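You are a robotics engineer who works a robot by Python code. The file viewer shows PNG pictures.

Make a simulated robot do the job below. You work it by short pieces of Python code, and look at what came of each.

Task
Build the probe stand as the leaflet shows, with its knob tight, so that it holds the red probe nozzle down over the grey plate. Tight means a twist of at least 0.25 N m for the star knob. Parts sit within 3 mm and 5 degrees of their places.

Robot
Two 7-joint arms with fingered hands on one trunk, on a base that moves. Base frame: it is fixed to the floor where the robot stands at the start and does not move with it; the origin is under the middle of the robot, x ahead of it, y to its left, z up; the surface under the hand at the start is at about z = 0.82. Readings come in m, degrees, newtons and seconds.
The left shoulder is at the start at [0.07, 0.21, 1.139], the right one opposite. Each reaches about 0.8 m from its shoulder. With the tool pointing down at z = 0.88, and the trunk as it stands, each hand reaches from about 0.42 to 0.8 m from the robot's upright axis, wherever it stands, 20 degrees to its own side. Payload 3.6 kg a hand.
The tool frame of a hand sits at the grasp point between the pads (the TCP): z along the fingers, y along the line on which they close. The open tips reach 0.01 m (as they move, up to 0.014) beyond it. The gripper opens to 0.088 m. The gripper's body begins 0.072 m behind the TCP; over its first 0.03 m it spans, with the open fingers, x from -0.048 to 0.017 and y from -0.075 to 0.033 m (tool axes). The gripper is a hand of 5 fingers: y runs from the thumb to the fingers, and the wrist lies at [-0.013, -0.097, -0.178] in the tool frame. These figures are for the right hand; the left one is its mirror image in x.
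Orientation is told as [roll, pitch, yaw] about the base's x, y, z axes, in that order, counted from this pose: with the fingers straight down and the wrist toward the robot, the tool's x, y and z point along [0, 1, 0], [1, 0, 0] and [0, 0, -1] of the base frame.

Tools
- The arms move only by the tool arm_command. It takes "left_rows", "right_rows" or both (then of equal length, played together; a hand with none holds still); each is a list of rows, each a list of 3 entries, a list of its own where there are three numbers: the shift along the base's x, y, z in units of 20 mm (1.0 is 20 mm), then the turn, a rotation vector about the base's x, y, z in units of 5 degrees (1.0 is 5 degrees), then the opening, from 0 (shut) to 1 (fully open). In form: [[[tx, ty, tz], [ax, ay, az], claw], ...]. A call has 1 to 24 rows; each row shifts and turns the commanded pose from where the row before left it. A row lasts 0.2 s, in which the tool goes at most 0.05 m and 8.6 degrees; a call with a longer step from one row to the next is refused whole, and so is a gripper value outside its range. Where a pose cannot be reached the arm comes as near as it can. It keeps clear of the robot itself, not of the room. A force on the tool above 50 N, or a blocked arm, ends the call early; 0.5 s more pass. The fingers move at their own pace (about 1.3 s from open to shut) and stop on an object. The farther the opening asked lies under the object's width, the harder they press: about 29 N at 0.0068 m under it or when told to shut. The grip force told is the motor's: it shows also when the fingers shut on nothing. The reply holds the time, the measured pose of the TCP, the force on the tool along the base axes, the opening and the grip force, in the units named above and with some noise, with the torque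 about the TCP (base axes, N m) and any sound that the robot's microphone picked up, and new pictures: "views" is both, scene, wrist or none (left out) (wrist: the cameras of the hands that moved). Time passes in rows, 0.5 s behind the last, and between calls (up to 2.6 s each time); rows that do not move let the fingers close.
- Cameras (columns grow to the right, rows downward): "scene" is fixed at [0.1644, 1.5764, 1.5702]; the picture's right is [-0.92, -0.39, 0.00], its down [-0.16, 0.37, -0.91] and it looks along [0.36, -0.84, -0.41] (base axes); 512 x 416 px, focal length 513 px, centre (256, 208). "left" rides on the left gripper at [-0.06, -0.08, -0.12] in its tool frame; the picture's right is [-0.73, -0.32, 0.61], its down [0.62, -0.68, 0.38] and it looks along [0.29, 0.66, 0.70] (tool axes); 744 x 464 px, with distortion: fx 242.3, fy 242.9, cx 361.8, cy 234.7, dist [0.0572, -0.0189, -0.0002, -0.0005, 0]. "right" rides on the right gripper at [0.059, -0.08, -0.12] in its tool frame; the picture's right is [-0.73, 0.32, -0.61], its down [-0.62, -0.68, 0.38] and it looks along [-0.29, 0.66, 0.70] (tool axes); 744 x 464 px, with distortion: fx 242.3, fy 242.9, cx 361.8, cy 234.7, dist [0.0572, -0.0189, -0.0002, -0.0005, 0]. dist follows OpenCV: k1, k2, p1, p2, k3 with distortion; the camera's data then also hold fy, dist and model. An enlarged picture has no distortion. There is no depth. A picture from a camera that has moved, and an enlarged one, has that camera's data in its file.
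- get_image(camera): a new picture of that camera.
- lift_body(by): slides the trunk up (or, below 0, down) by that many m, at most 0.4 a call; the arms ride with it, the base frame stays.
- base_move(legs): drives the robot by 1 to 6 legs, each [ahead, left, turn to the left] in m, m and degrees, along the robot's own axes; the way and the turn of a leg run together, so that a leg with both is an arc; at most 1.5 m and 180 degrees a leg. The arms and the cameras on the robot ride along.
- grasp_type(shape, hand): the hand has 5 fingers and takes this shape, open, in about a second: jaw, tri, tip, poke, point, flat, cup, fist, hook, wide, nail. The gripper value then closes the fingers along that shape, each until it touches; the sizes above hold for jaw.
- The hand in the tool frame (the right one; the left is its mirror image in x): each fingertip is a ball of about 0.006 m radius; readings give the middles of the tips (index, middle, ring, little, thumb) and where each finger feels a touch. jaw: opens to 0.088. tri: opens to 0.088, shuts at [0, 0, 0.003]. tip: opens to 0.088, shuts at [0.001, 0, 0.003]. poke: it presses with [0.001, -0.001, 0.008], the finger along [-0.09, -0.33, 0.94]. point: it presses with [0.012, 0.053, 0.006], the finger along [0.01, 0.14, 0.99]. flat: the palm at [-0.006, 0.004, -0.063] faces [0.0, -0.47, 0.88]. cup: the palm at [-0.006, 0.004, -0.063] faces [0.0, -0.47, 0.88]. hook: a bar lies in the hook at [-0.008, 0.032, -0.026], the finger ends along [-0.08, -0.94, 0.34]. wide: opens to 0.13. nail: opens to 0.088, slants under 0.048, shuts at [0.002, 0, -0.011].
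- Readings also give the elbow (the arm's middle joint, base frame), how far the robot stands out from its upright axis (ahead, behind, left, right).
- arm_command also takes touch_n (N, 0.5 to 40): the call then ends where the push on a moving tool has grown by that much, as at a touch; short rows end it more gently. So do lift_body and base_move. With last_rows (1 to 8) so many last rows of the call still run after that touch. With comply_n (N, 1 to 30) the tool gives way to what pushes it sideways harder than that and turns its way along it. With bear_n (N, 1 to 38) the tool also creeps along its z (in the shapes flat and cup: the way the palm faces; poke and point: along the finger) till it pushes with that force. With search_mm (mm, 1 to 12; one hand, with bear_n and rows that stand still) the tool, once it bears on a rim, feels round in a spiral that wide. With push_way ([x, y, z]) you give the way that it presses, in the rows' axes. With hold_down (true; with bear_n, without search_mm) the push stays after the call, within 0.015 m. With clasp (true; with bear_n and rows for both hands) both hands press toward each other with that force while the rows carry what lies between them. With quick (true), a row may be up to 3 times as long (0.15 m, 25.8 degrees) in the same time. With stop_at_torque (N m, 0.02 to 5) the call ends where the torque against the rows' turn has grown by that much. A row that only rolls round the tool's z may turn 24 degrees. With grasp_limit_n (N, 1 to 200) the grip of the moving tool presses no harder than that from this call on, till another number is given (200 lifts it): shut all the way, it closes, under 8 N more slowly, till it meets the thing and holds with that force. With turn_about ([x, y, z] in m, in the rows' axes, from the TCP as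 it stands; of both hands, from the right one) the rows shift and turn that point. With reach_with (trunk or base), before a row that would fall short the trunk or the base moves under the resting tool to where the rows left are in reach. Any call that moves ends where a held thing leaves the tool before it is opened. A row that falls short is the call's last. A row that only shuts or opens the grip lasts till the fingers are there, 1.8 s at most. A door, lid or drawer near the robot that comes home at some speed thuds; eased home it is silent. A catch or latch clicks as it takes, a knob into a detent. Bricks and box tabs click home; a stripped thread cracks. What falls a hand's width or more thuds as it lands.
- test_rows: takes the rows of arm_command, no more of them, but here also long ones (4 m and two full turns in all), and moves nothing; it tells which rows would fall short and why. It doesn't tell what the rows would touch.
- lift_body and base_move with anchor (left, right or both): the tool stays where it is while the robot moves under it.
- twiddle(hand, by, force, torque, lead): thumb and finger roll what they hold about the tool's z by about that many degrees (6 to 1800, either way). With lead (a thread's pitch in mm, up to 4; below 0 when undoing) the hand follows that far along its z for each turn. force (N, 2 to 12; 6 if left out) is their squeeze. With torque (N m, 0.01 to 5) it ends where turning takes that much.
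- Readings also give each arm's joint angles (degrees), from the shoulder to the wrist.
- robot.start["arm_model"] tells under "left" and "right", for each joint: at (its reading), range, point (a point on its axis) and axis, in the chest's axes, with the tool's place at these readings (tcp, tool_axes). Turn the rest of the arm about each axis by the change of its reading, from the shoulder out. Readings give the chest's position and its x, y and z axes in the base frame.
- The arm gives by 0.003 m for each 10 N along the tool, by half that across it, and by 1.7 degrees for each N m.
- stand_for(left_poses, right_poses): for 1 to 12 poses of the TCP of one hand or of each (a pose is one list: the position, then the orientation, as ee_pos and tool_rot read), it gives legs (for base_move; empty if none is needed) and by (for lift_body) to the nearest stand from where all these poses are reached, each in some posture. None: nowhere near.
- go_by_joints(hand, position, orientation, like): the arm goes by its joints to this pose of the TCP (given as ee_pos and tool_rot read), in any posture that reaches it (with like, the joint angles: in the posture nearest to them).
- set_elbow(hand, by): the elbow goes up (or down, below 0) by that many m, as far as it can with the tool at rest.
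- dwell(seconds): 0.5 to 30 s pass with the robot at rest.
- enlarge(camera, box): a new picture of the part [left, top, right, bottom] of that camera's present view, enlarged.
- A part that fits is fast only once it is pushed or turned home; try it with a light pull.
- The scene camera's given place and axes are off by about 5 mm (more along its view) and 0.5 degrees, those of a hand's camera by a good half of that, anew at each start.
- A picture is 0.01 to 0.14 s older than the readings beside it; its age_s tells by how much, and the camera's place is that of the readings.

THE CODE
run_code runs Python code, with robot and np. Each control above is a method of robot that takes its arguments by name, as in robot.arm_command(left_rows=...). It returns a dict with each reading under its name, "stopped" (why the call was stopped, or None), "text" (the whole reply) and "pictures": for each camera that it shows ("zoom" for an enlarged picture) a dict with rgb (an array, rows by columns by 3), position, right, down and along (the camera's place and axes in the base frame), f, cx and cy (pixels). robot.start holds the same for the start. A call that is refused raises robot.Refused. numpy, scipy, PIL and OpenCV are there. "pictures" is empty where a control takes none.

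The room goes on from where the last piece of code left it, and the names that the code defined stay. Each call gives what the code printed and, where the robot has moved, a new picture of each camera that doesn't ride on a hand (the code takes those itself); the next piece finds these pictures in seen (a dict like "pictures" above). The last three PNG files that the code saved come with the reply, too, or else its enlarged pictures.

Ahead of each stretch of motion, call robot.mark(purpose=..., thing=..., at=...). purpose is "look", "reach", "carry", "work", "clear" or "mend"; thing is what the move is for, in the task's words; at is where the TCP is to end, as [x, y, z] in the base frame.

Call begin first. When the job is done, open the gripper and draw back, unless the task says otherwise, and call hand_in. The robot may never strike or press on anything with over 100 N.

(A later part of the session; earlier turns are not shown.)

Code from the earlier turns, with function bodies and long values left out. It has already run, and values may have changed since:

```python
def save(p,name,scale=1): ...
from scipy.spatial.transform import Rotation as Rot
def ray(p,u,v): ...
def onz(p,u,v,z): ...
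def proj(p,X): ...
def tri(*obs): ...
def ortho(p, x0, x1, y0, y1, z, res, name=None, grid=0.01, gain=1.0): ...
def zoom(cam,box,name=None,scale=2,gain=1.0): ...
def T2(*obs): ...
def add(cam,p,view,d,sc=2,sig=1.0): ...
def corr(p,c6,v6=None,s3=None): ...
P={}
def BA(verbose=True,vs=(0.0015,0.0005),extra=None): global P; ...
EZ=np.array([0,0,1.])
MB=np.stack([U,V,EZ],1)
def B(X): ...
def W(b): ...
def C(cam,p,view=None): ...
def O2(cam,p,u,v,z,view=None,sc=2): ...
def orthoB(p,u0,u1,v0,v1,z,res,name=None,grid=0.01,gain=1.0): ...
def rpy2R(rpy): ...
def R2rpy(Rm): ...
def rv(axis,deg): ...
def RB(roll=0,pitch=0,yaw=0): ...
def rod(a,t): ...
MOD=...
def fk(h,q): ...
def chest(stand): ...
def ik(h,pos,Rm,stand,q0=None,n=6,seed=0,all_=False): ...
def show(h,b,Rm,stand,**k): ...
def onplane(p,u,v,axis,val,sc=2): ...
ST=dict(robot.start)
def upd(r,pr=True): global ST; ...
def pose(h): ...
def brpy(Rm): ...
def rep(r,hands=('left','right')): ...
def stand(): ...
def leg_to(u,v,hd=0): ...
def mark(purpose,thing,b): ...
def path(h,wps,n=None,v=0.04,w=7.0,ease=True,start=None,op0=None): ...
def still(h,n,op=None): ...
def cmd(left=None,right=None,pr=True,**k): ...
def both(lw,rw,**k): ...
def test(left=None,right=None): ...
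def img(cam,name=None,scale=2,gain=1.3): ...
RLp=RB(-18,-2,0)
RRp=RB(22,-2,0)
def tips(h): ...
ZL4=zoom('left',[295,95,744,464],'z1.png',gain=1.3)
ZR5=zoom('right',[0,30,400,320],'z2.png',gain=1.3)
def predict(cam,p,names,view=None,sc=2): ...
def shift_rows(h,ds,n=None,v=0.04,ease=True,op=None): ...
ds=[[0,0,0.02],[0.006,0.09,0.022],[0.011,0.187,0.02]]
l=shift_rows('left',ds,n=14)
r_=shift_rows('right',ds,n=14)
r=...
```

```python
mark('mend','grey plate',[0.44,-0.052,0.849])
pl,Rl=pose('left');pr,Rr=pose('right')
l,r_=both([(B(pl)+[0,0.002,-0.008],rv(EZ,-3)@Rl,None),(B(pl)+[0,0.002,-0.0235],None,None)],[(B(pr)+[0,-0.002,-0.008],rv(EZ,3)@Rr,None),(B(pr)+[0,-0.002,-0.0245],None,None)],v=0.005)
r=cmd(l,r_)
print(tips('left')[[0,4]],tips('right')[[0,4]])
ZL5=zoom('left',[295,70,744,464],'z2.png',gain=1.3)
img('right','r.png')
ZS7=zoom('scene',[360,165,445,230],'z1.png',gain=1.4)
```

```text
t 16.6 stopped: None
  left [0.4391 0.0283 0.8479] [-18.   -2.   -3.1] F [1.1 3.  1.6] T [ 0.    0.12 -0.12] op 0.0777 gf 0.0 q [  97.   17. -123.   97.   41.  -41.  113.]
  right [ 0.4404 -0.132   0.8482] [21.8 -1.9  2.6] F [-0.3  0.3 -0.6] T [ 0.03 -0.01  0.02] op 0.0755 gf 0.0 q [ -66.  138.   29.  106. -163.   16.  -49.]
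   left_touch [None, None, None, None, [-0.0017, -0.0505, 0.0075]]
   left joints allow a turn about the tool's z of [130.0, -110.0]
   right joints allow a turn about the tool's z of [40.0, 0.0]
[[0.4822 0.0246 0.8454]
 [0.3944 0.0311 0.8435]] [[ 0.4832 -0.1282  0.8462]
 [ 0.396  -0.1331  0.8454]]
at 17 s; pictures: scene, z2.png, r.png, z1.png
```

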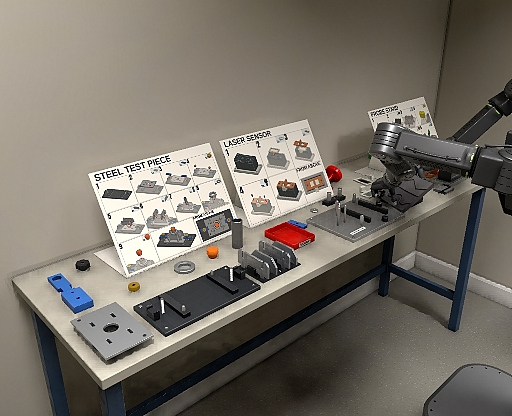

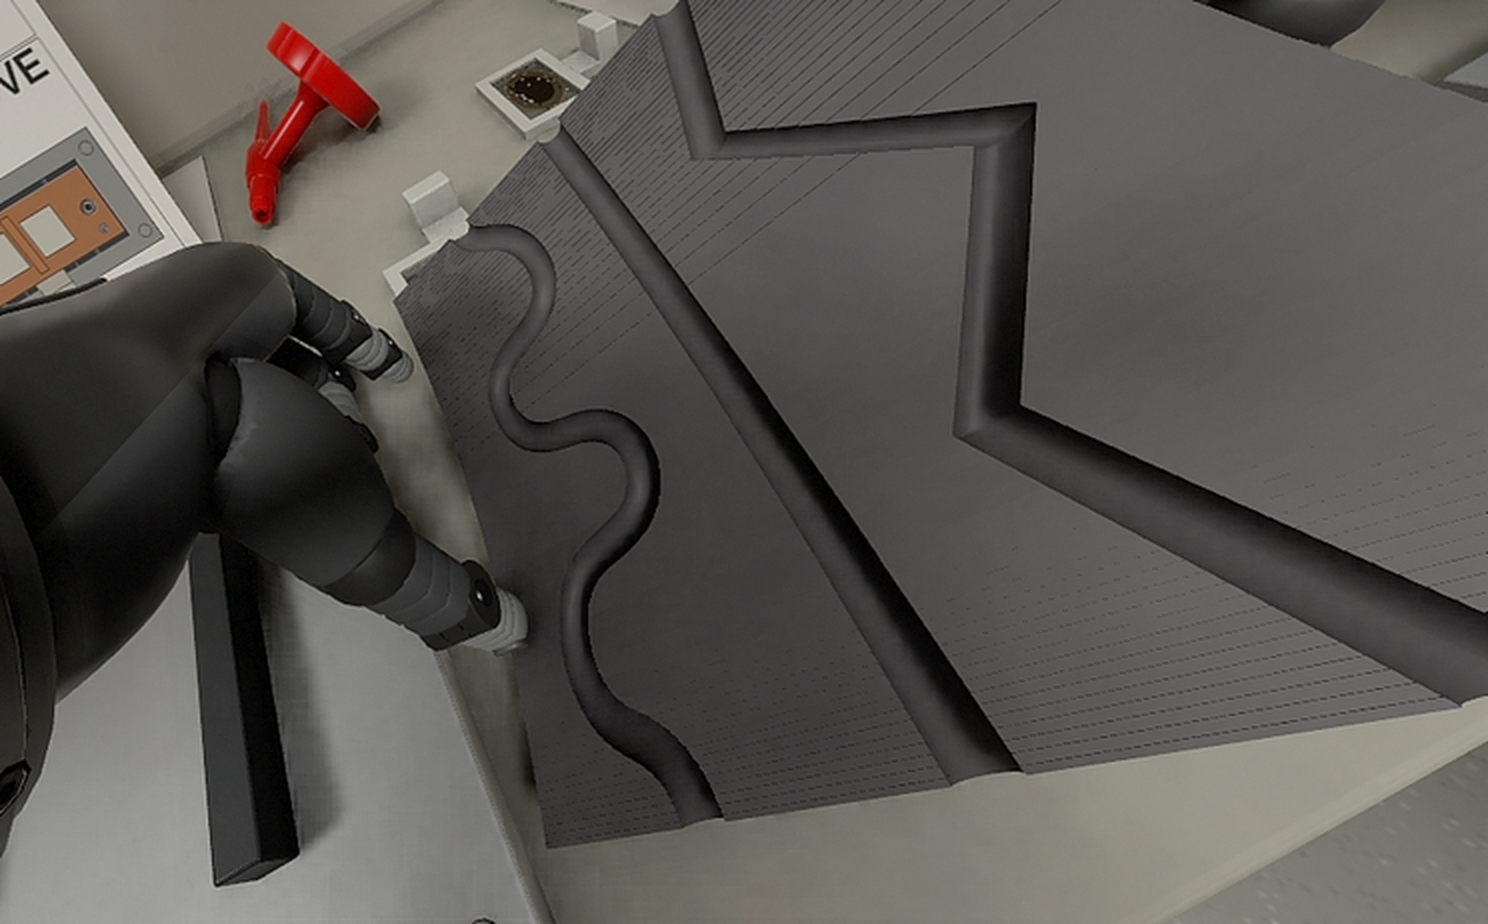

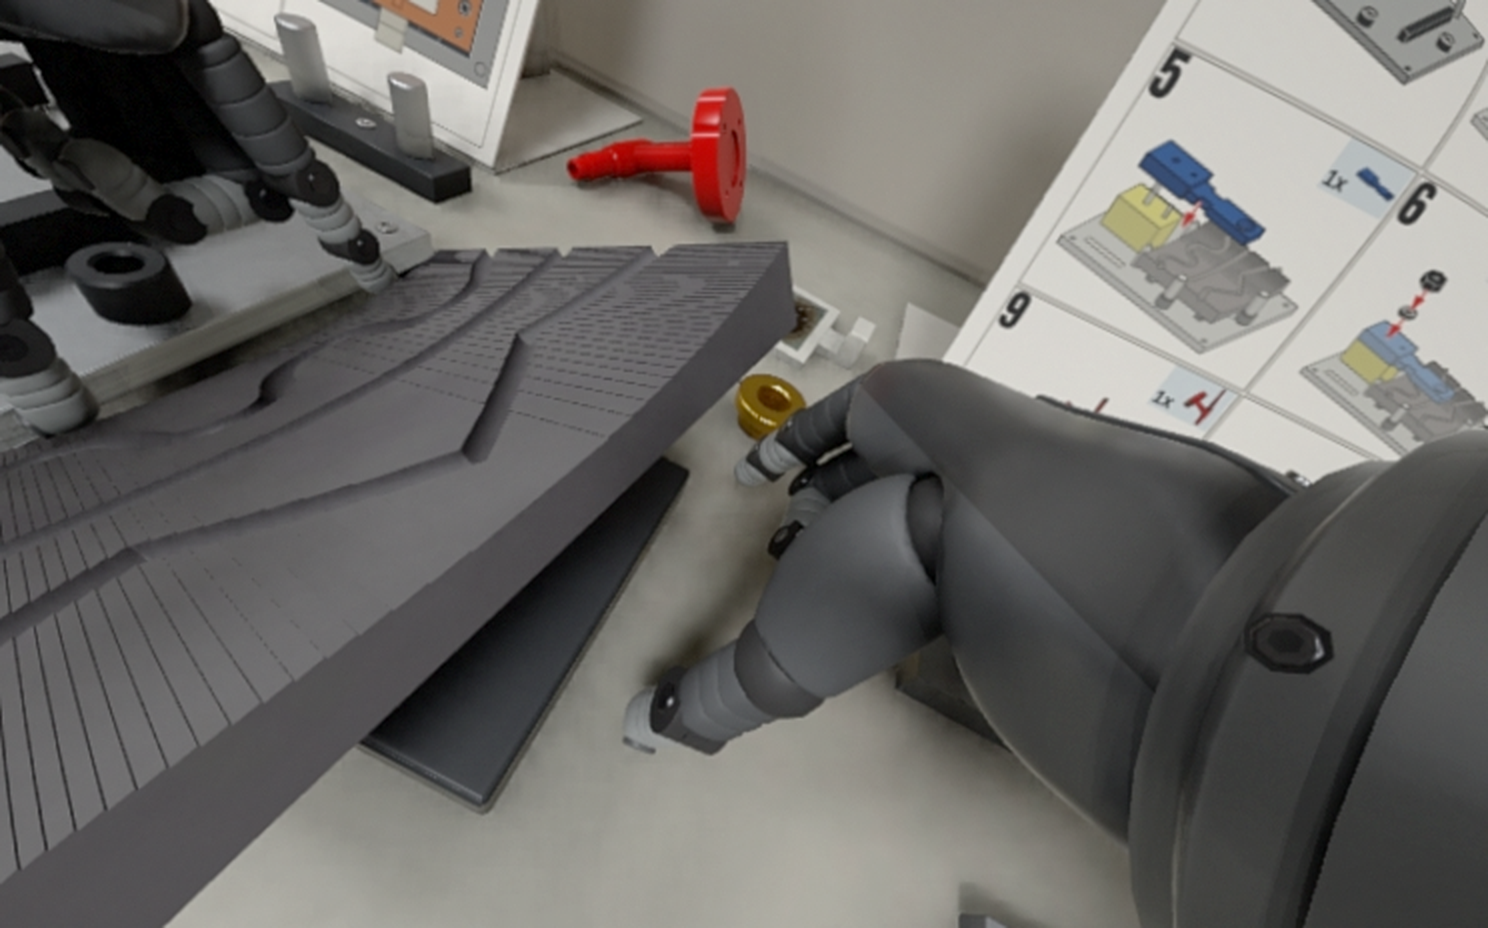

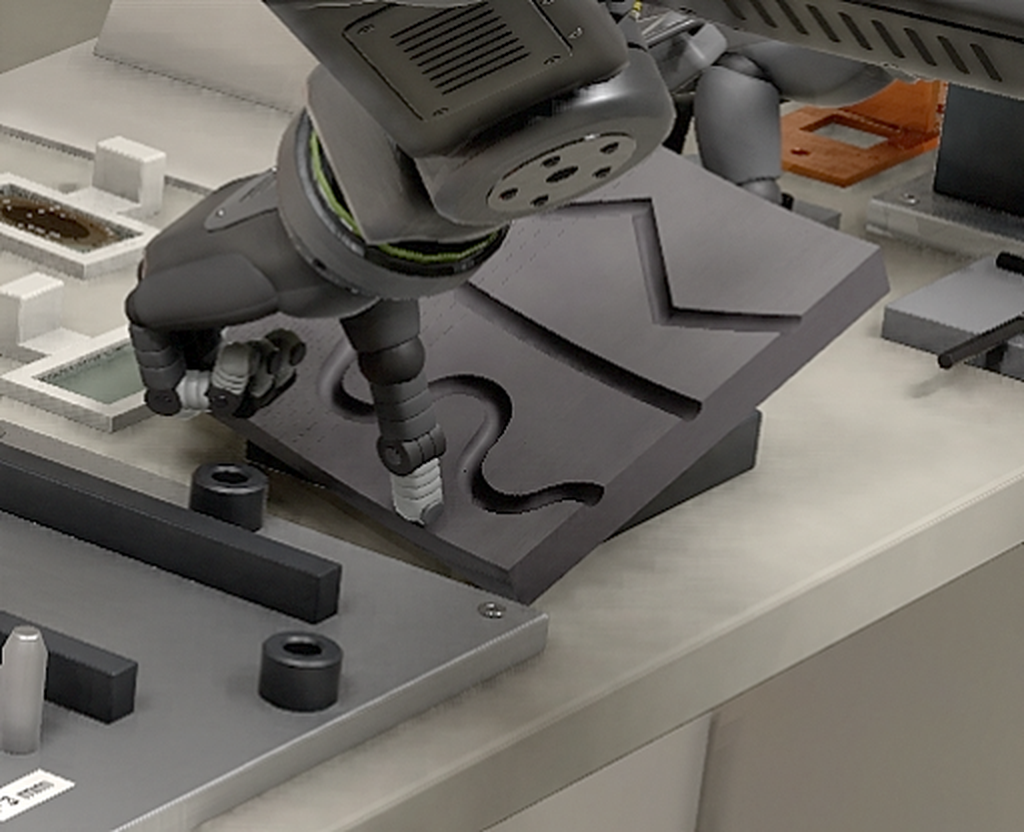

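```python
X,e=tri((C('left',ZL5),547/2,848/2),(C('scene',ZS7),510/2,570/2)); print('FL top',B(X),e)
pl,Rl=pose('left');pr,Rr=pose('right')
l=shift_rows('left',[[0,0,0.027]],n=12,ease=False)
r_=shift_rows('right',[[0,-0.018,0.012]],n=3,ease=False)+still('right',9)
r=cmd(l,r_)
print(tips('left')[[0,4]],tips('right')[[0,4]])
ZL5=zoom('left',[295,70,744,464],'z2.png',gain=1.3)
R3=img('right','r.png')
ZS7=zoom('scene',[360,165,445,230],'z1.png',gain=1.4)
```

```text
FL top [0.356  0.0444 0.8383] [0.3, 0.3]
t 19.8 stopped: None
  left [0.4393 0.0256 0.8736] [-18.1  -2.2  -2.9] F [ 0.1 -0.6  0.1] T [ 0.    0.   -0.01] op 0.0786 gf 0.0 q [ 101.   18. -123.   99.   45.  -42.  112.]
  right [ 0.4416 -0.1489  0.8585] [21.8 -1.9  2.6] F [-0.3 -0.   0.5] T [ 0.    0.   -0.03] op 0.0755 gf 0.0 q [ -63.  135.   27.  106. -159.   13.  -54.]
   left joints allow a turn about the tool's z of [130.0, -110.0]
   right joints allow a turn about the tool's z of [60.0, -10.0]
[[0.4824 0.022  0.8713]
 [0.3961 0.0273 0.8683]] [[ 0.4845 -0.145   0.8565]
 [ 0.3973 -0.15    0.8557]]
at 20 s; pictures: scene, z2.png, r.png, z1.png
```

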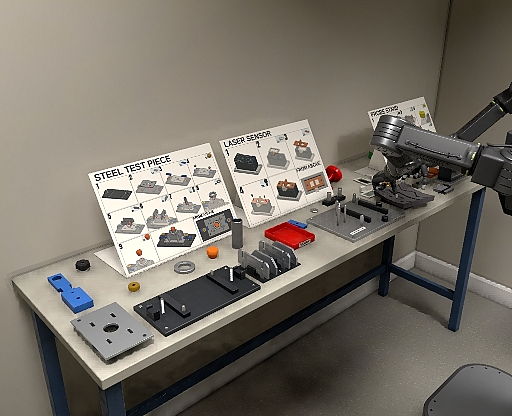

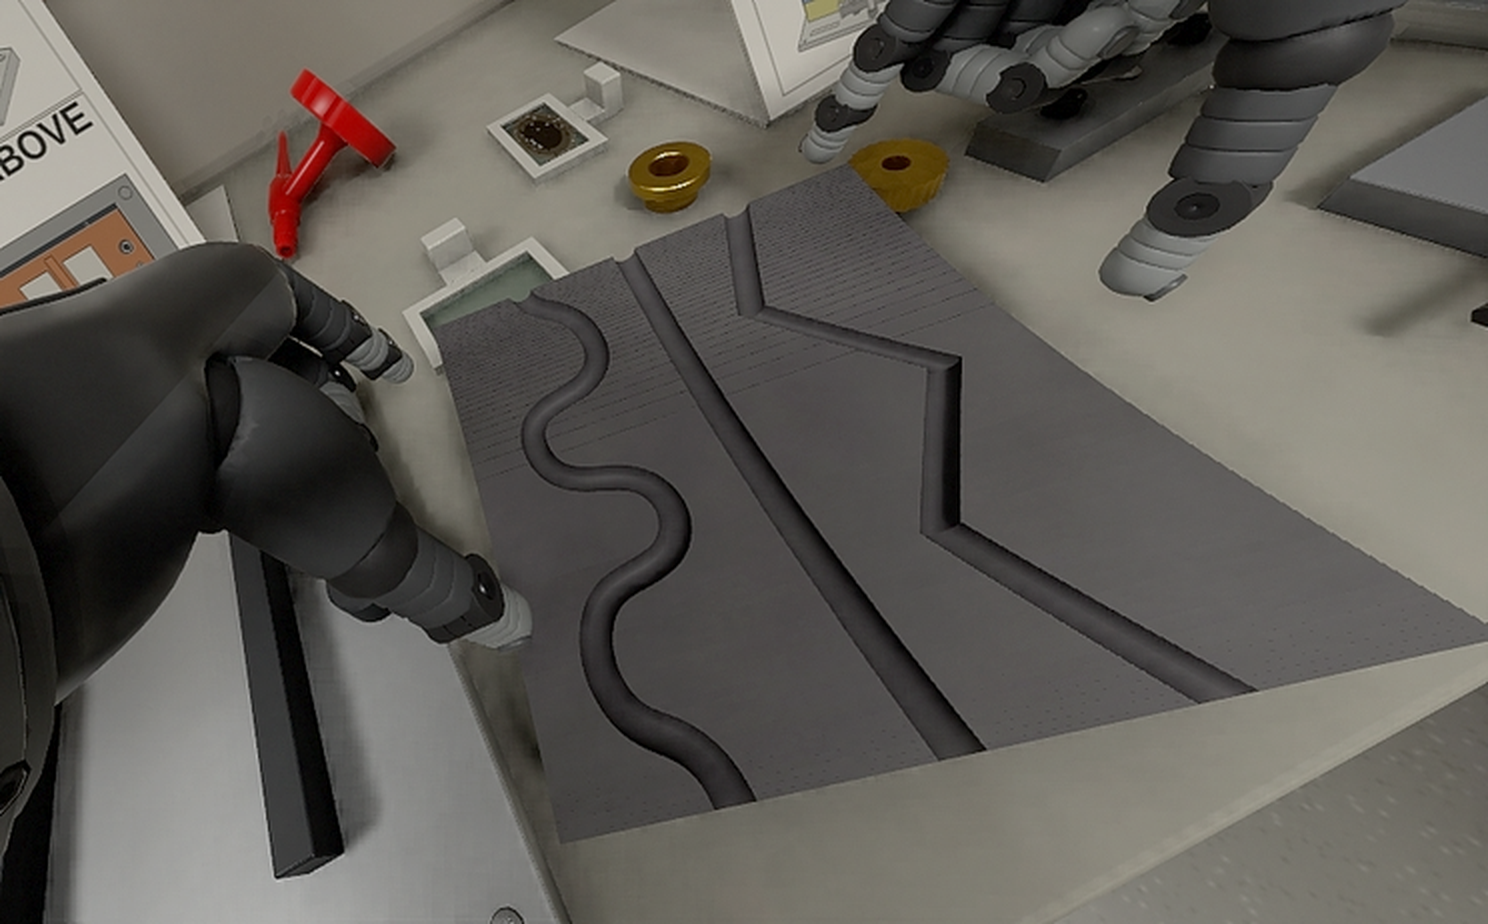

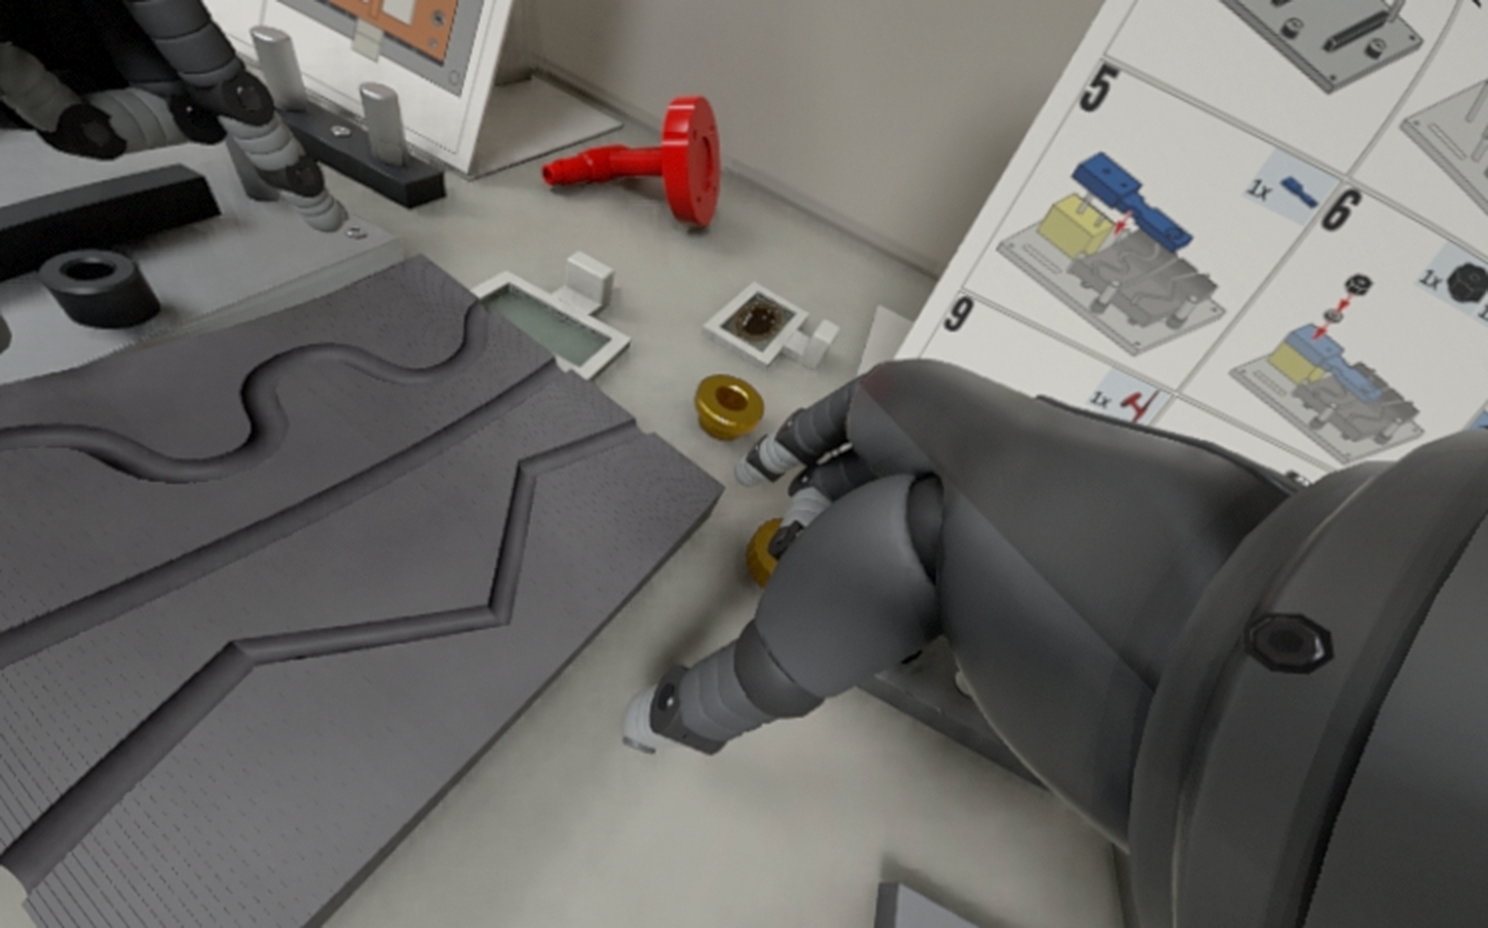

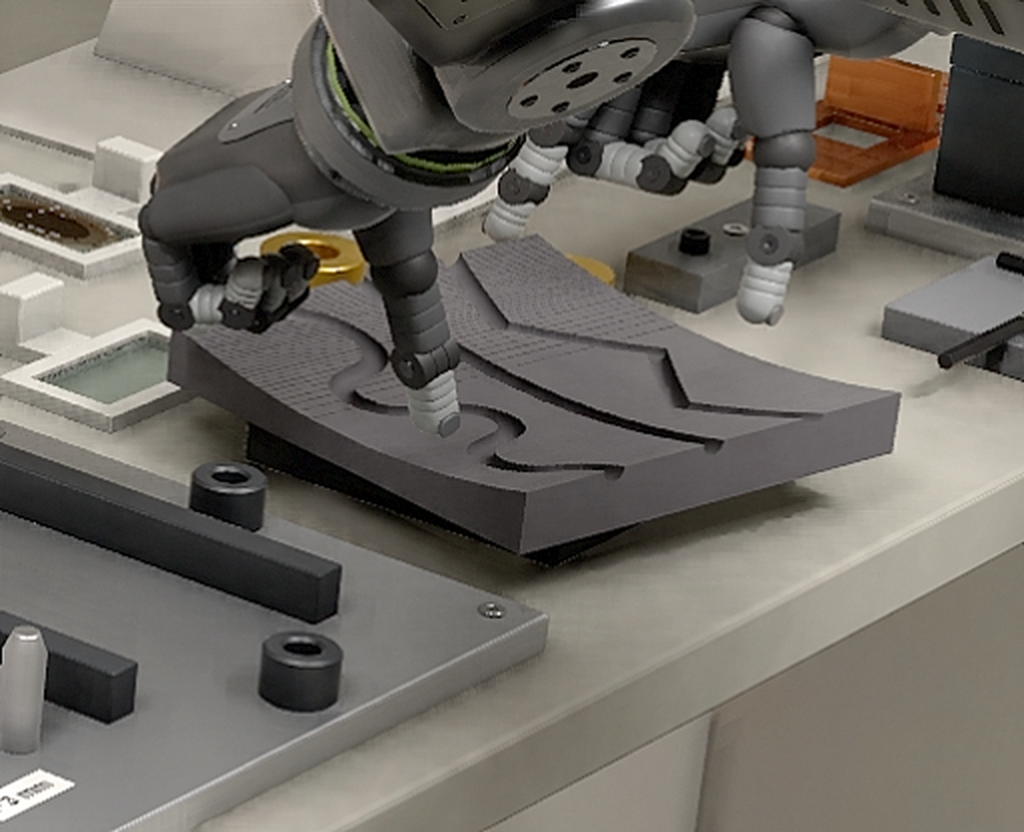

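```python
zt=0.8604
FL=O2('left',ZL5,561,843,zt);BL=O2('left',ZL5,428,325,zt);BR=O2('left',ZL5,848,163,zt)
print(FL,BL,BR); print('right',O2('right',R3,421,255,zt),O2('right',R3,724,488,zt)); print('scene',O2('scene',ZS7,525,491,zt),O2('scene',ZS7,900,393,zt),O2('scene',ZS7,535,235,zt))
print(np.linalg.norm(BL-FL),np.linalg.norm(BL-BR),np.degrees(np.arctan2(*(BL-FL)[1::-1])),(FL+BR)/2)
print(stand())
for h in ('left','right'): print(h,B(ST[h+'_elbow']),ST[h+'_joint angles'])
```

```text
[0.3573 0.0398 0.8604] [0.508  0.0075 0.8604] [ 0.4713 -0.1408  0.8604]
right [0.5025 0.0055 0.8604] [ 0.4694 -0.1407  0.8604]
scene [0.3586 0.038  0.8604] [ 0.3245 -0.1072  0.8604] [ 0.4703 -0.1397  0.8604]
0.15415121537148496 0.1527458753660801 -12.094970096192379 [ 0.4143 -0.0505  0.8604]
(np.float64(-0.11627487180867092), np.float64(0.047757765712783756), np.float64(1.4499999999999993), 1.1389)
left [0.2417 0.3346 1.1811] [101.4, 17.6, -123.3, 98.8, 45.4, -41.7, 112.5]
right [ 0.1739 -0.3617  1.2226] [-62.6, 135.4, 26.8, 105.7, -158.9, 13.0, -54.1]
at 20 s; pictures: none, as the robot has not moved
```

```python
def manifold(h,b,Rm,st,q0,steps=60,dq=4.0):
    cp,cR=chest(st); p=cR.T@(W(b)-cp); Rt=cR.T@Rm; out=[]
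    def fix(q):
        for it in range(30):
            x,Rx,pp,aa=fk(h,q); e=np.r_[p-x,0.25*Rot.from_matrix(Rt@Rx.T).as_rotvec()]; J=np.r_[np.cross(aa,x-pp).T,0.25*aa.T]
            d=np.linalg.pinv(J,1e-3)@e; d*=min(1,0.2/max(abs(d).max(),1e-9)); q=q+np.degrees(d)
            if np.linalg.norm(e)<1e-5: break
        return q,np.linalg.svd(J)[2][-1],B(cp+cR@pp[3])
    q,n0,el=fix(np.array(q0,float)); lo,hi=MOD[h]['rng'].T
    for sgn in(-1,1):
        qq=q.copy();n=sgn*n0;seq=[]
        for i in range(steps):
            qq,nn,el=fix(qq+dq*n); n=nn*np.sign(nn@n); mg=np.min(np.minimum(qq-lo,hi-qq)); seq.append((mg,qq.copy(),el))
            if mg<-5: break
        out=out+seq if sgn>0 else seq[::-1]
    return out
st=stand(); pr,Rr=pose('right')
for m in manifold('right',B(pr),Rr,st,ST['right_joint angles'],steps=50,dq=5)[::3]: print('%.0f'%m[0],np.round(m[1]),np.round(m[2],3))
print()
for m in manifold('right',[0.445,0.047,0.858],RB(22,-2,0),st,[80,27,-100,98,-138,53,-84],steps=40,dq=5)[::3]: print('%.0f'%m[0],np.round(m[1]),np.round(m[2],3))
```

```text
-5 [ -71.  127.   41.  105. -135.   18.  -86.] [ 0.161 -0.386  1.184]
-2 [ -68.  130.   35.  105. -142.   15.  -76.] [ 0.167 -0.377  1.199]
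1 [ -65.  133.   30.  105. -150.   13.  -65.] [ 0.172 -0.368  1.21 ]
2 [ -63.  136.   26.  105. -162.   12.  -50.] [ 0.178 -0.357  1.222]
-7 [ -62.  138.   23.  105. -171.   11.  -39.] [ 0.182 -0.35   1.229]

-6 [  25.   -0.  -21.  101. -170.   80. -146.] [ 0.112 -0.143  0.874]
-1 [  29.    7.  -29.  101. -165.   79. -138.] [ 0.127 -0.179  0.883]
3 [  33.   14.  -37.  101. -161.   76. -129.] [ 0.143 -0.212  0.9  ]
8 [  38.   20.  -45.  101. -156.   73. -121.] [ 0.159 -0.239  0.921]
11 [  45.   25.  -54.  101. -153.   70. -114.] [ 0.175 -0.261  0.947]
15 [  51.   29.  -63.  101. -149.   66. -107.] [ 0.189 -0.277  0.975]
17 [  59.   31.  -73.  101. -147.   62. -100.] [ 0.202 -0.288  1.004]
19 [  67.   33.  -83.  101. -145.   58.  -93.] [ 0.214 -0.293  1.034]
21 [  74.   33.  -93.  101. -143.   54.  -86.] [ 0.224 -0.294  1.065]
22 [  85.   31. -106.  101. -142.   49.  -77.] [ 0.235 -0.288  1.106]
23 [  92.   29. -116.  101. -141.   44.  -70.] [ 0.242 -0.277  1.137]
22 [  98.   26. -124.  101. -142.   40.  -61.] [ 0.246 -0.262  1.166]
14 [ 104.   21. -133.  101. -144.   35.  -52.] [ 0.248 -0.243  1.193]
7 [ 109.   17. -140.  101. -147.   32.  -42.] [ 0.249 -0.221  1.216]
1 [ 113.   12. -146.  101. -152.   28.  -31.] [ 0.247 -0.199  1.235]
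-4 [ 116.    7. -151.  101. -157.   26.  -20.] [ 0.244 -0.176  1.249]
at 20 s; pictures: none, as the robot has not moved
```

```python
def iknear(h,b,Rm,st,q0):
    cp,cR=chest(st); p=cR.T@(W(b)-cp); Rt=cR.T@Rm; q=np.array(q0,float); lo,hi=MOD[h]['rng'].T
    for it in range(100):
        x,Rx,pp,aa=fk(h,q); e=np.r_[p-x,0.25*Rot.from_matrix(Rt@Rx.T).as_rotvec()]; J=np.r_[np.cross(aa,x-pp).T,0.25*aa.T]
        d=J.T@np.linalg.solve(J@J.T+1e-5*np.eye(6),e); d*=min(1,0.15/max(abs(d).max(),1e-9)); q=np.clip(q+np.degrees(d),lo-1,hi+1)
        if np.linalg.norm(e)<1e-5: break
    return q,np.linalg.norm(e)
def jpath(h,qa,qb,st,n=9):
    cp,cR=chest(st)
    for t in np.linspace(0,1,n):
        x,Rx,pp,aa=fk(h,qa+(qb-qa)*t); print('  tcp',np.round(B(cp+cR@x),3),'z',np.round(B(cR@Rx[:,2]),2),'wrist',np.round(B(cp+cR@pp[5]),3),'elbow',np.round(B(cp+cR@pp[3]),2))
yawP=-12.8
def RP(roll,pitch,yaw): return MB@rv(EZ,yaw)@rpy2R([roll,pitch,0])
qa,e=iknear('right',[0.40,-0.19,0.96],Rr,st,ST['right_joint angles']);print(qa,e)
for like in ([70,55,-90,105,50,-40,80],[70,55,-90,105,-130,40,-100]):
    qb,e=iknear('right',[0.40,-0.15,0.95],RP(22,-1,yawP),st,like); print(np.round(qb),e); jpath('right',qa,qb,st)
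```

```text
[ -32.0922  137.5687    3.6781  116.7668 -150.5564    2.3884  -55.2984] 4.4366495452907776e-06
[ 80.  69. -85. 124.  52. -59.  86.] 1.945348101090916e-06
  tcp [ 0.4  -0.19  0.96] z [ 0.01  0.37 -0.93] wrist [ 0.301 -0.272  1.117] elbow [ 0.11 -0.36  1.32]
  tcp [ 0.404 -0.221  1.025] z [ 0.24  0.82 -0.53] wrist [ 0.274 -0.329  1.137] elbow [ 0.05 -0.4   1.31]
  tcp [ 0.416 -0.265  1.091] z [0.6  0.79 0.1 ] wrist [ 0.246 -0.366  1.136] elbow [ 0.   -0.43  1.28]
  tcp [ 0.424 -0.328  1.13 ] z [0.81 0.27 0.52] wrist [ 0.229 -0.382  1.12 ] elbow [-0.03 -0.45  1.24]
  tcp [ 0.428 -0.382  1.119] z [ 0.83 -0.36  0.42] wrist [ 0.226 -0.376  1.099] elbow [-0.04 -0.46  1.2 ]
  tcp [ 0.436 -0.39   1.068] z [ 0.76 -0.64 -0.09] wrist [ 0.238 -0.351  1.083] elbow [-0.02 -0.47  1.15]
  tcp [ 0.444 -0.34   1.008] z [ 0.64 -0.45 -0.62] wrist [ 0.257 -0.31   1.079] elbow [ 0.01 -0.46  1.12]
  tcp [ 0.437 -0.248  0.967] z [ 0.42 -0.01 -0.91] wrist [ 0.275 -0.259  1.088] elbow [ 0.05 -0.45  1.11]
  tcp [ 0.4  -0.15  0.95] z [ 0.1   0.36 -0.93] wrist [ 0.285 -0.204  1.108] elbow [ 0.1  -0.43  1.12]
[  80.   69.  -85.  124. -128.   59.  -94.] 1.9038551960195599e-06
  tcp [ 0.4  -0.19  0.96] z [ 0.01  0.37 -0.93] wrist [ 0.301 -0.272  1.117] elbow [ 0.11 -0.36  1.32]
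  tcp [ 0.408 -0.277  0.994] z [ 0.22  0.33 -0.92] wrist [ 0.274 -0.329  1.137] elbow [ 0.05 -0.4   1.31]
  tcp [ 0.398 -0.339  1.004] z [ 0.34  0.3  -0.89] wrist [ 0.246 -0.366  1.136] elbow [ 0.   -0.43  1.28]
  tcp [ 0.386 -0.369  0.992] z [ 0.4   0.3  -0.86] wrist [ 0.229 -0.382  1.12 ] elbow [-0.03 -0.45  1.24]
  tcp [ 0.382 -0.363  0.969] z [ 0.41  0.34 -0.85] wrist [ 0.226 -0.376  1.099] elbow [-0.04 -0.46  1.2 ]
  tcp [ 0.388 -0.327  0.948] z [ 0.37  0.4  -0.84] wrist [ 0.238 -0.351  1.083] elbow [-0.02 -0.47  1.15]
  tcp [ 0.397 -0.27   0.938] z [ 0.29  0.45 -0.85] wrist [ 0.257 -0.31   1.079] elbow [ 0.01 -0.46  1.12]
  tcp [ 0.402 -0.206  0.939] z [ 0.19  0.44 -0.88] wrist [ 0.275 -0.259  1.088] elbow [ 0.05 -0.45  1.11]
  tcp [ 0.4  -0.15  0.95] z [ 0.1   0.36 -0.93] wrist [ 0.286 -0.204  1.108] elbow [ 0.1  -0.43  1.12]
at 20 s; pictures: none, as the robot has not moved
```

```python
cP=np.array([0.4142,-0.0508,0]); QP=rv(EZ,yawP)
def gp(side,gap,z,dl=0.008): return cP+QP@np.array([dl,side*(0.0795+gap),0])+[0,0,z]
RLp=RP(-14,-1.5,yawP); RRp=RP(22,-1.5,yawP)
mark('mend','grey plate',gp(-1,0.006,0.99))
l,r_=both([(gp(1,0.007,0.878),RLp,1.0)],[([0.43,-0.16,0.91],None,None),([0.41,-0.19,1.0],None,1.0)]); test(l,r_)
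r=cmd(l,r_,grasp_limit_n=1)
qb,e=iknear('right',gp(-1,0.012,0.99),RRp,stand(),[85,62,-95,120,-125,55,-90]); print(qb); jpath('right',np.array(ST['right_joint angles']),qb,stand())
```

```text
test: every row is in reach
left fingertips at the last pose, as now bent (base frame): [[0.449, -0.178, 0.875], [0.422, -0.136, 0.915], [0.429, -0.122, 0.917], [0.435, -0.112, 0.92], [0.38, -0.125, 0.873]]
right fingertips at the last pose, as now bent (base frame): [[0.335, -0.356, 1.0], [0.282, -0.36, 1.037], [0.274, -0.374, 1.038], [0.269, -0.383, 1.039], [0.254, -0.325, 0.999]]
t 21.6 stopped: None
  left [0.4413 0.0318 0.879 ] [-13.9  -1.4 -12.7] F [ 0.1 -0.1  0.8] T [ 0.02  0.01 -0.02] op 0.083 gf 0.1 q [ 104.   17. -126.   96.   53.  -35.   98.]
  right [ 0.408  -0.1914  1.0024] [21.9 -1.9  2.6] F [ 0.3  0.1 -0.9] T [ 0.01 -0.02  0.01] op 0.0801 gf 0.1 q [ -26.  147.   -1.  115. -129.   -6.  -70.]
   left joints allow a turn about the tool's z of [110.0, -100.0]
   right joints allow a turn about the tool's z of [0.0, -100.0]
[  92.0688   67.5938  -91.7654  124.3469 -123.289    60.6941  -92.5563]
  tcp [ 0.407 -0.188  1.006] z [ 0.02  0.37 -0.93] wrist [ 0.308 -0.271  1.163] elbow [ 0.1  -0.32  1.36]
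  tcp [ 0.408 -0.288  1.045] z [ 0.23  0.33 -0.91] wrist [ 0.271 -0.338  1.187] elbow [ 0.03 -0.37  1.35]
  tcp [ 0.389 -0.358  1.052] z [ 0.36  0.32 -0.88] wrist [ 0.236 -0.383  1.182] elbow [-0.02 -0.41  1.32]
  tcp [ 0.374 -0.387  1.032] z [ 0.42  0.34 -0.84] wrist [ 0.215 -0.402  1.158] elbow [-0.05 -0.44  1.27]
  tcp [ 0.372 -0.375  1.001] z [ 0.42  0.4  -0.81] wrist [ 0.216 -0.395  1.129] elbow [-0.06 -0.46  1.21]
  tcp [ 0.383 -0.329  0.977] z [ 0.37  0.47 -0.8 ] wrist [ 0.233 -0.364  1.11 ] elbow [-0.04 -0.47  1.17]
  tcp [ 0.396 -0.264  0.968] z [ 0.28  0.51 -0.81] wrist [ 0.257 -0.315  1.107] elbow [ 0.01 -0.46  1.13]
  tcp [ 0.403 -0.196  0.975] z [ 0.18  0.49 -0.86] wrist [ 0.278 -0.257  1.122] elbow [ 0.06 -0.45  1.13]
  tcp [ 0.402 -0.142  0.99 ] z [ 0.11  0.36 -0.93] wrist [ 0.286 -0.196  1.148] elbow [ 0.11 -0.43  1.15]
at 22 s; pictures: scene
```

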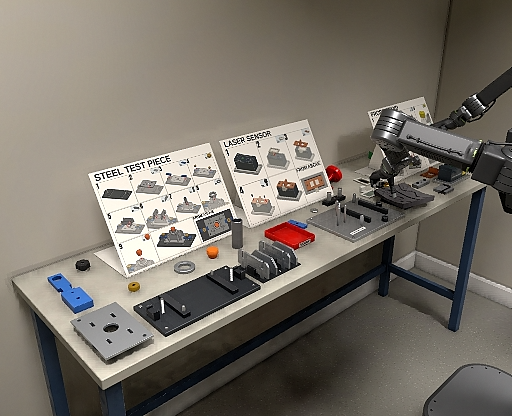

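```python
def gbj(h,b,Rm,like=None):
    k={} if like is None else {'like':[float(x) for x in like]}
    return upd(robot.go_by_joints(hand=h,position=[float(x) for x in W(b)],orientation=[float(x) for x in R2rpy(Rm)],**k))
try:
    r=gbj('right',gp(-1,0.012,0.99),RRp,qb)
except robot.Refused as e: print('refused',e)
print(ST['left_fingertips'],ST['right_fingertips'])
```

```text
t 26.9 stopped: None
  left [0.4411 0.0314 0.8789] [-13.9  -1.4 -12.7] F [-0.2  0.8  0.4] T [0.02 0.01 0.  ] op 0.0827 gf 0.0 q [ 102.   17. -126.   96.   51.  -34.   98.]
  right [ 0.4016 -0.1416  0.9905] [ 22.2  -1.5 -13. ] F [-0.4 -0.7  0. ] T [ 0.05  0.02 -0.02] op 0.0801 gf 0.0 q [  84.   67.  -83.  125. -126.   63.  -93.]
[[-0.0003, 0.0488, 0.0014], [0.0072, -0.0034, -0.0398], [0.0212, -0.0057, -0.0461], [0.0311, -0.0069, -0.0519], [-0.0001, -0.0504, 0.0007]] [[-0.0002, 0.0469, 0.0033], [-0.0068, -0.0038, -0.04], [-0.0219, -0.0055, -0.0475], [-0.0303, -0.0065, -0.0516], [0.0004, -0.0492, 0.0007]]
at 27 s; pictures: scene
```

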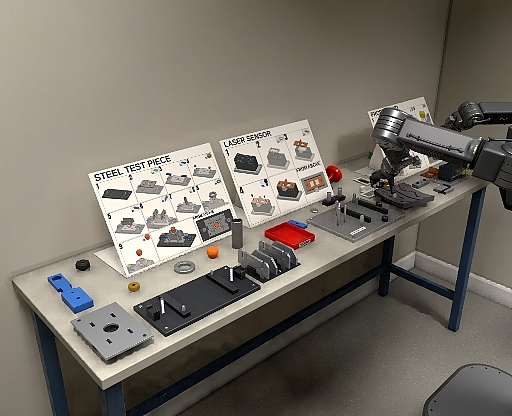

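```python
mark('reach','grey plate',[0.422,-0.053,0.848])
rw=[(gp(-1,0.009,0.875),RRp,1.0),(gp(-1,0.005,0.8480),RRp,1.0)]
r_=path('right',rw,v=0.025); n=len(r_)
l=path('left',[(gp(1,0.007,0.862),RLp,1.0),(gp(1,0.004,0.8480),RLp,1.0)],n=n)
r=cmd(l,r_)
def inplate(x): return (x-cP)@QP
print(inplate(tips('left')[[0,4]]),inplate(tips('right')[[0,4]]))
```

```text
t 29.0 stopped: None
  left [0.442  0.0319 0.8454] [-13.8  -1.5 -13. ] F [ 0.5 -0.3  0.2] T [0.01 0.02 0.  ] op 0.0827 gf 0.0 q [  99.   17. -126.   94.   48.  -34.   99.]
  right [ 0.4016 -0.1362  0.8481] [ 21.9  -1.3 -12.8] F [ 0.2  0.4 -1. ] T [0.01 0.   0.01] op 0.0801 gf 0.0 q [  67.   63.  -89.  119. -148.   52.  -83.]
   left joints allow a turn about the tool's z of [110.0, -100.0]
   right joints allow a turn about the tool's z of [360.0, -40.0]
[[ 0.0576  0.086   0.8454]
 [-0.0416  0.0868  0.8434]] [[ 0.0536 -0.085   0.846 ]
 [-0.0426 -0.0855  0.8465]]
at 29 s; pictures: scene
```

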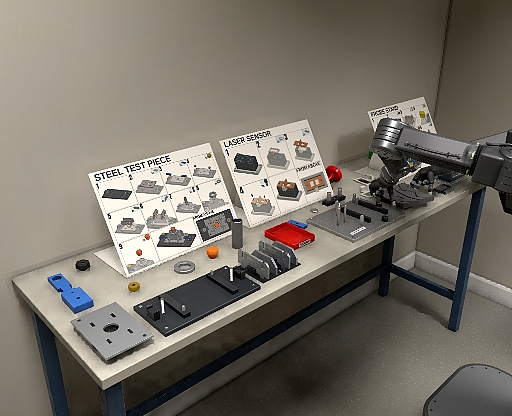

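```python
pl,Rl=pose('left');pr,Rr=pose('right')
l,r_=both([(B(pl)+QP@[0,-0.005,0.0022],rv(EZ,0.4)@Rl,None)],[(B(pr)+QP@[0,0.004,0],None,None)],v=0.005,ease=False)
r=cmd(l,r_,pr=False)
r=cmd(still('left',7),still('right',7),bear_n=11,clasp=True)
print(inplate(tips('left')[[0,4]]),inplate(tips('right')[[0,4]]))
for h in('left','right'):
    F=B(ST[h+'_force'])@QP;T=B(ST[h+'_torque'])@QP; print(h,'centre of push along the face',T[2]/F[1],F)
```

```text
t 33.9 stopped: None
  left [0.4399 0.021  0.8487] [-13.5  -1.6 -12.3] F [ 4.6 13.  -0.5] T [ 0.02 -0.05  0.07] op 0.081 gf 0.0 q [  99.   15. -124.   94.   48.  -36.  100.]
  right [ 0.4044 -0.1293  0.8487] [ 21.5  -1.2 -13. ] F [ -3.9 -13.   -0.2] T [-0.03  0.09  0.1 ] op 0.0764 gf 0.1 q [  67.   61.  -89.  118. -148.   53.  -83.]
   left_mean force [5.38, 6.37, 0.01]
   left_touch [[-0.0011, 0.0488, 0.0008], None, None, None, [-0.002, -0.0483, 0.0025]]
   right_mean force [-5.24, -6.25, 0.14]
   right_touch [[0.0028, 0.0531, 0.0038], None, None, None, [0.0009, -0.0499, 0.0043]]
   left joints allow a turn about the tool's z of [110.0, -100.0]
   right joints allow a turn about the tool's z of [360.0, -40.0]
[[ 0.0587  0.0767  0.8479]
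 [-0.04    0.0787  0.8456]] [[ 0.0595 -0.0783  0.8488]
 [-0.0403 -0.0792  0.8464]]
left centre of push along the face 0.005107639222770969 [ 1.5569 13.705  -0.5   ]
right centre of push along the face -0.007405719628361351 [ -0.9576 -13.5031  -0.2   ]
at 34 s; pictures: scene
```

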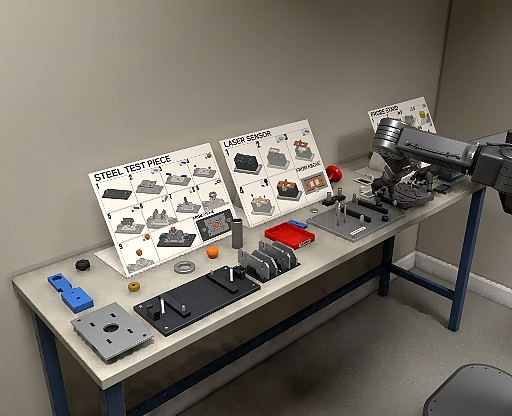

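```python
mark('carry','grey plate',[0.443,0.127,0.858])
up=[[[0,0,z/0.02],[0,0,0],1.0] for z in (0.002,0.004,0.006,0.006,0.003)]
r=cmd(up,up,bear_n=11,clasp=True)
print(inplate(tips('left')[[0,4]]),inplate(tips('right')[[0,4]]))
ZL6=zoom('left',[295,70,744,464],'z2.png',gain=1.3)
R3=img('right','r.png')
ZS7=zoom('scene',[360,165,445,230],'z1.png',gain=1.4)
```

```text
t 35.6 stopped: None
  left [0.4398 0.0223 0.8706] [-13.5  -1.5 -11.9] F [ 2.5 11.  -0.3] T [ 0.05 -0.08  0.24] op 0.0821 gf 0.0 q [ 101.   16. -124.   95.   52.  -37.   98.]
  right [ 0.4047 -0.1306  0.8685] [ 21.6  -1.3 -13.5] F [ -2.9 -11.6  -1.6] T [-0.    0.03 -0.27] op 0.0827 gf 0.1 q [  69.   62.  -88.  120. -145.   56.  -84.]
   left_touch [[-0.0042, 0.0516, 0.0032], None, None, None, [-0.0029, -0.0476, 0.0009]]
   right_touch [[0.0035, 0.0521, 0.0025], None, None, None, [0.0019, -0.049, 0.0031]]
   left joints allow a turn about the tool's z of [110.0, -100.0]
   right joints allow a turn about the tool's z of [360.0, -40.0]
[[ 0.0588  0.0771  0.8694]
 [-0.0385  0.0782  0.8688]] [[ 0.0582 -0.0805  0.8681]
 [-0.0402 -0.0817  0.8654]]
at 38 s; pictures: scene, z2.png, r.png, z1.png
```

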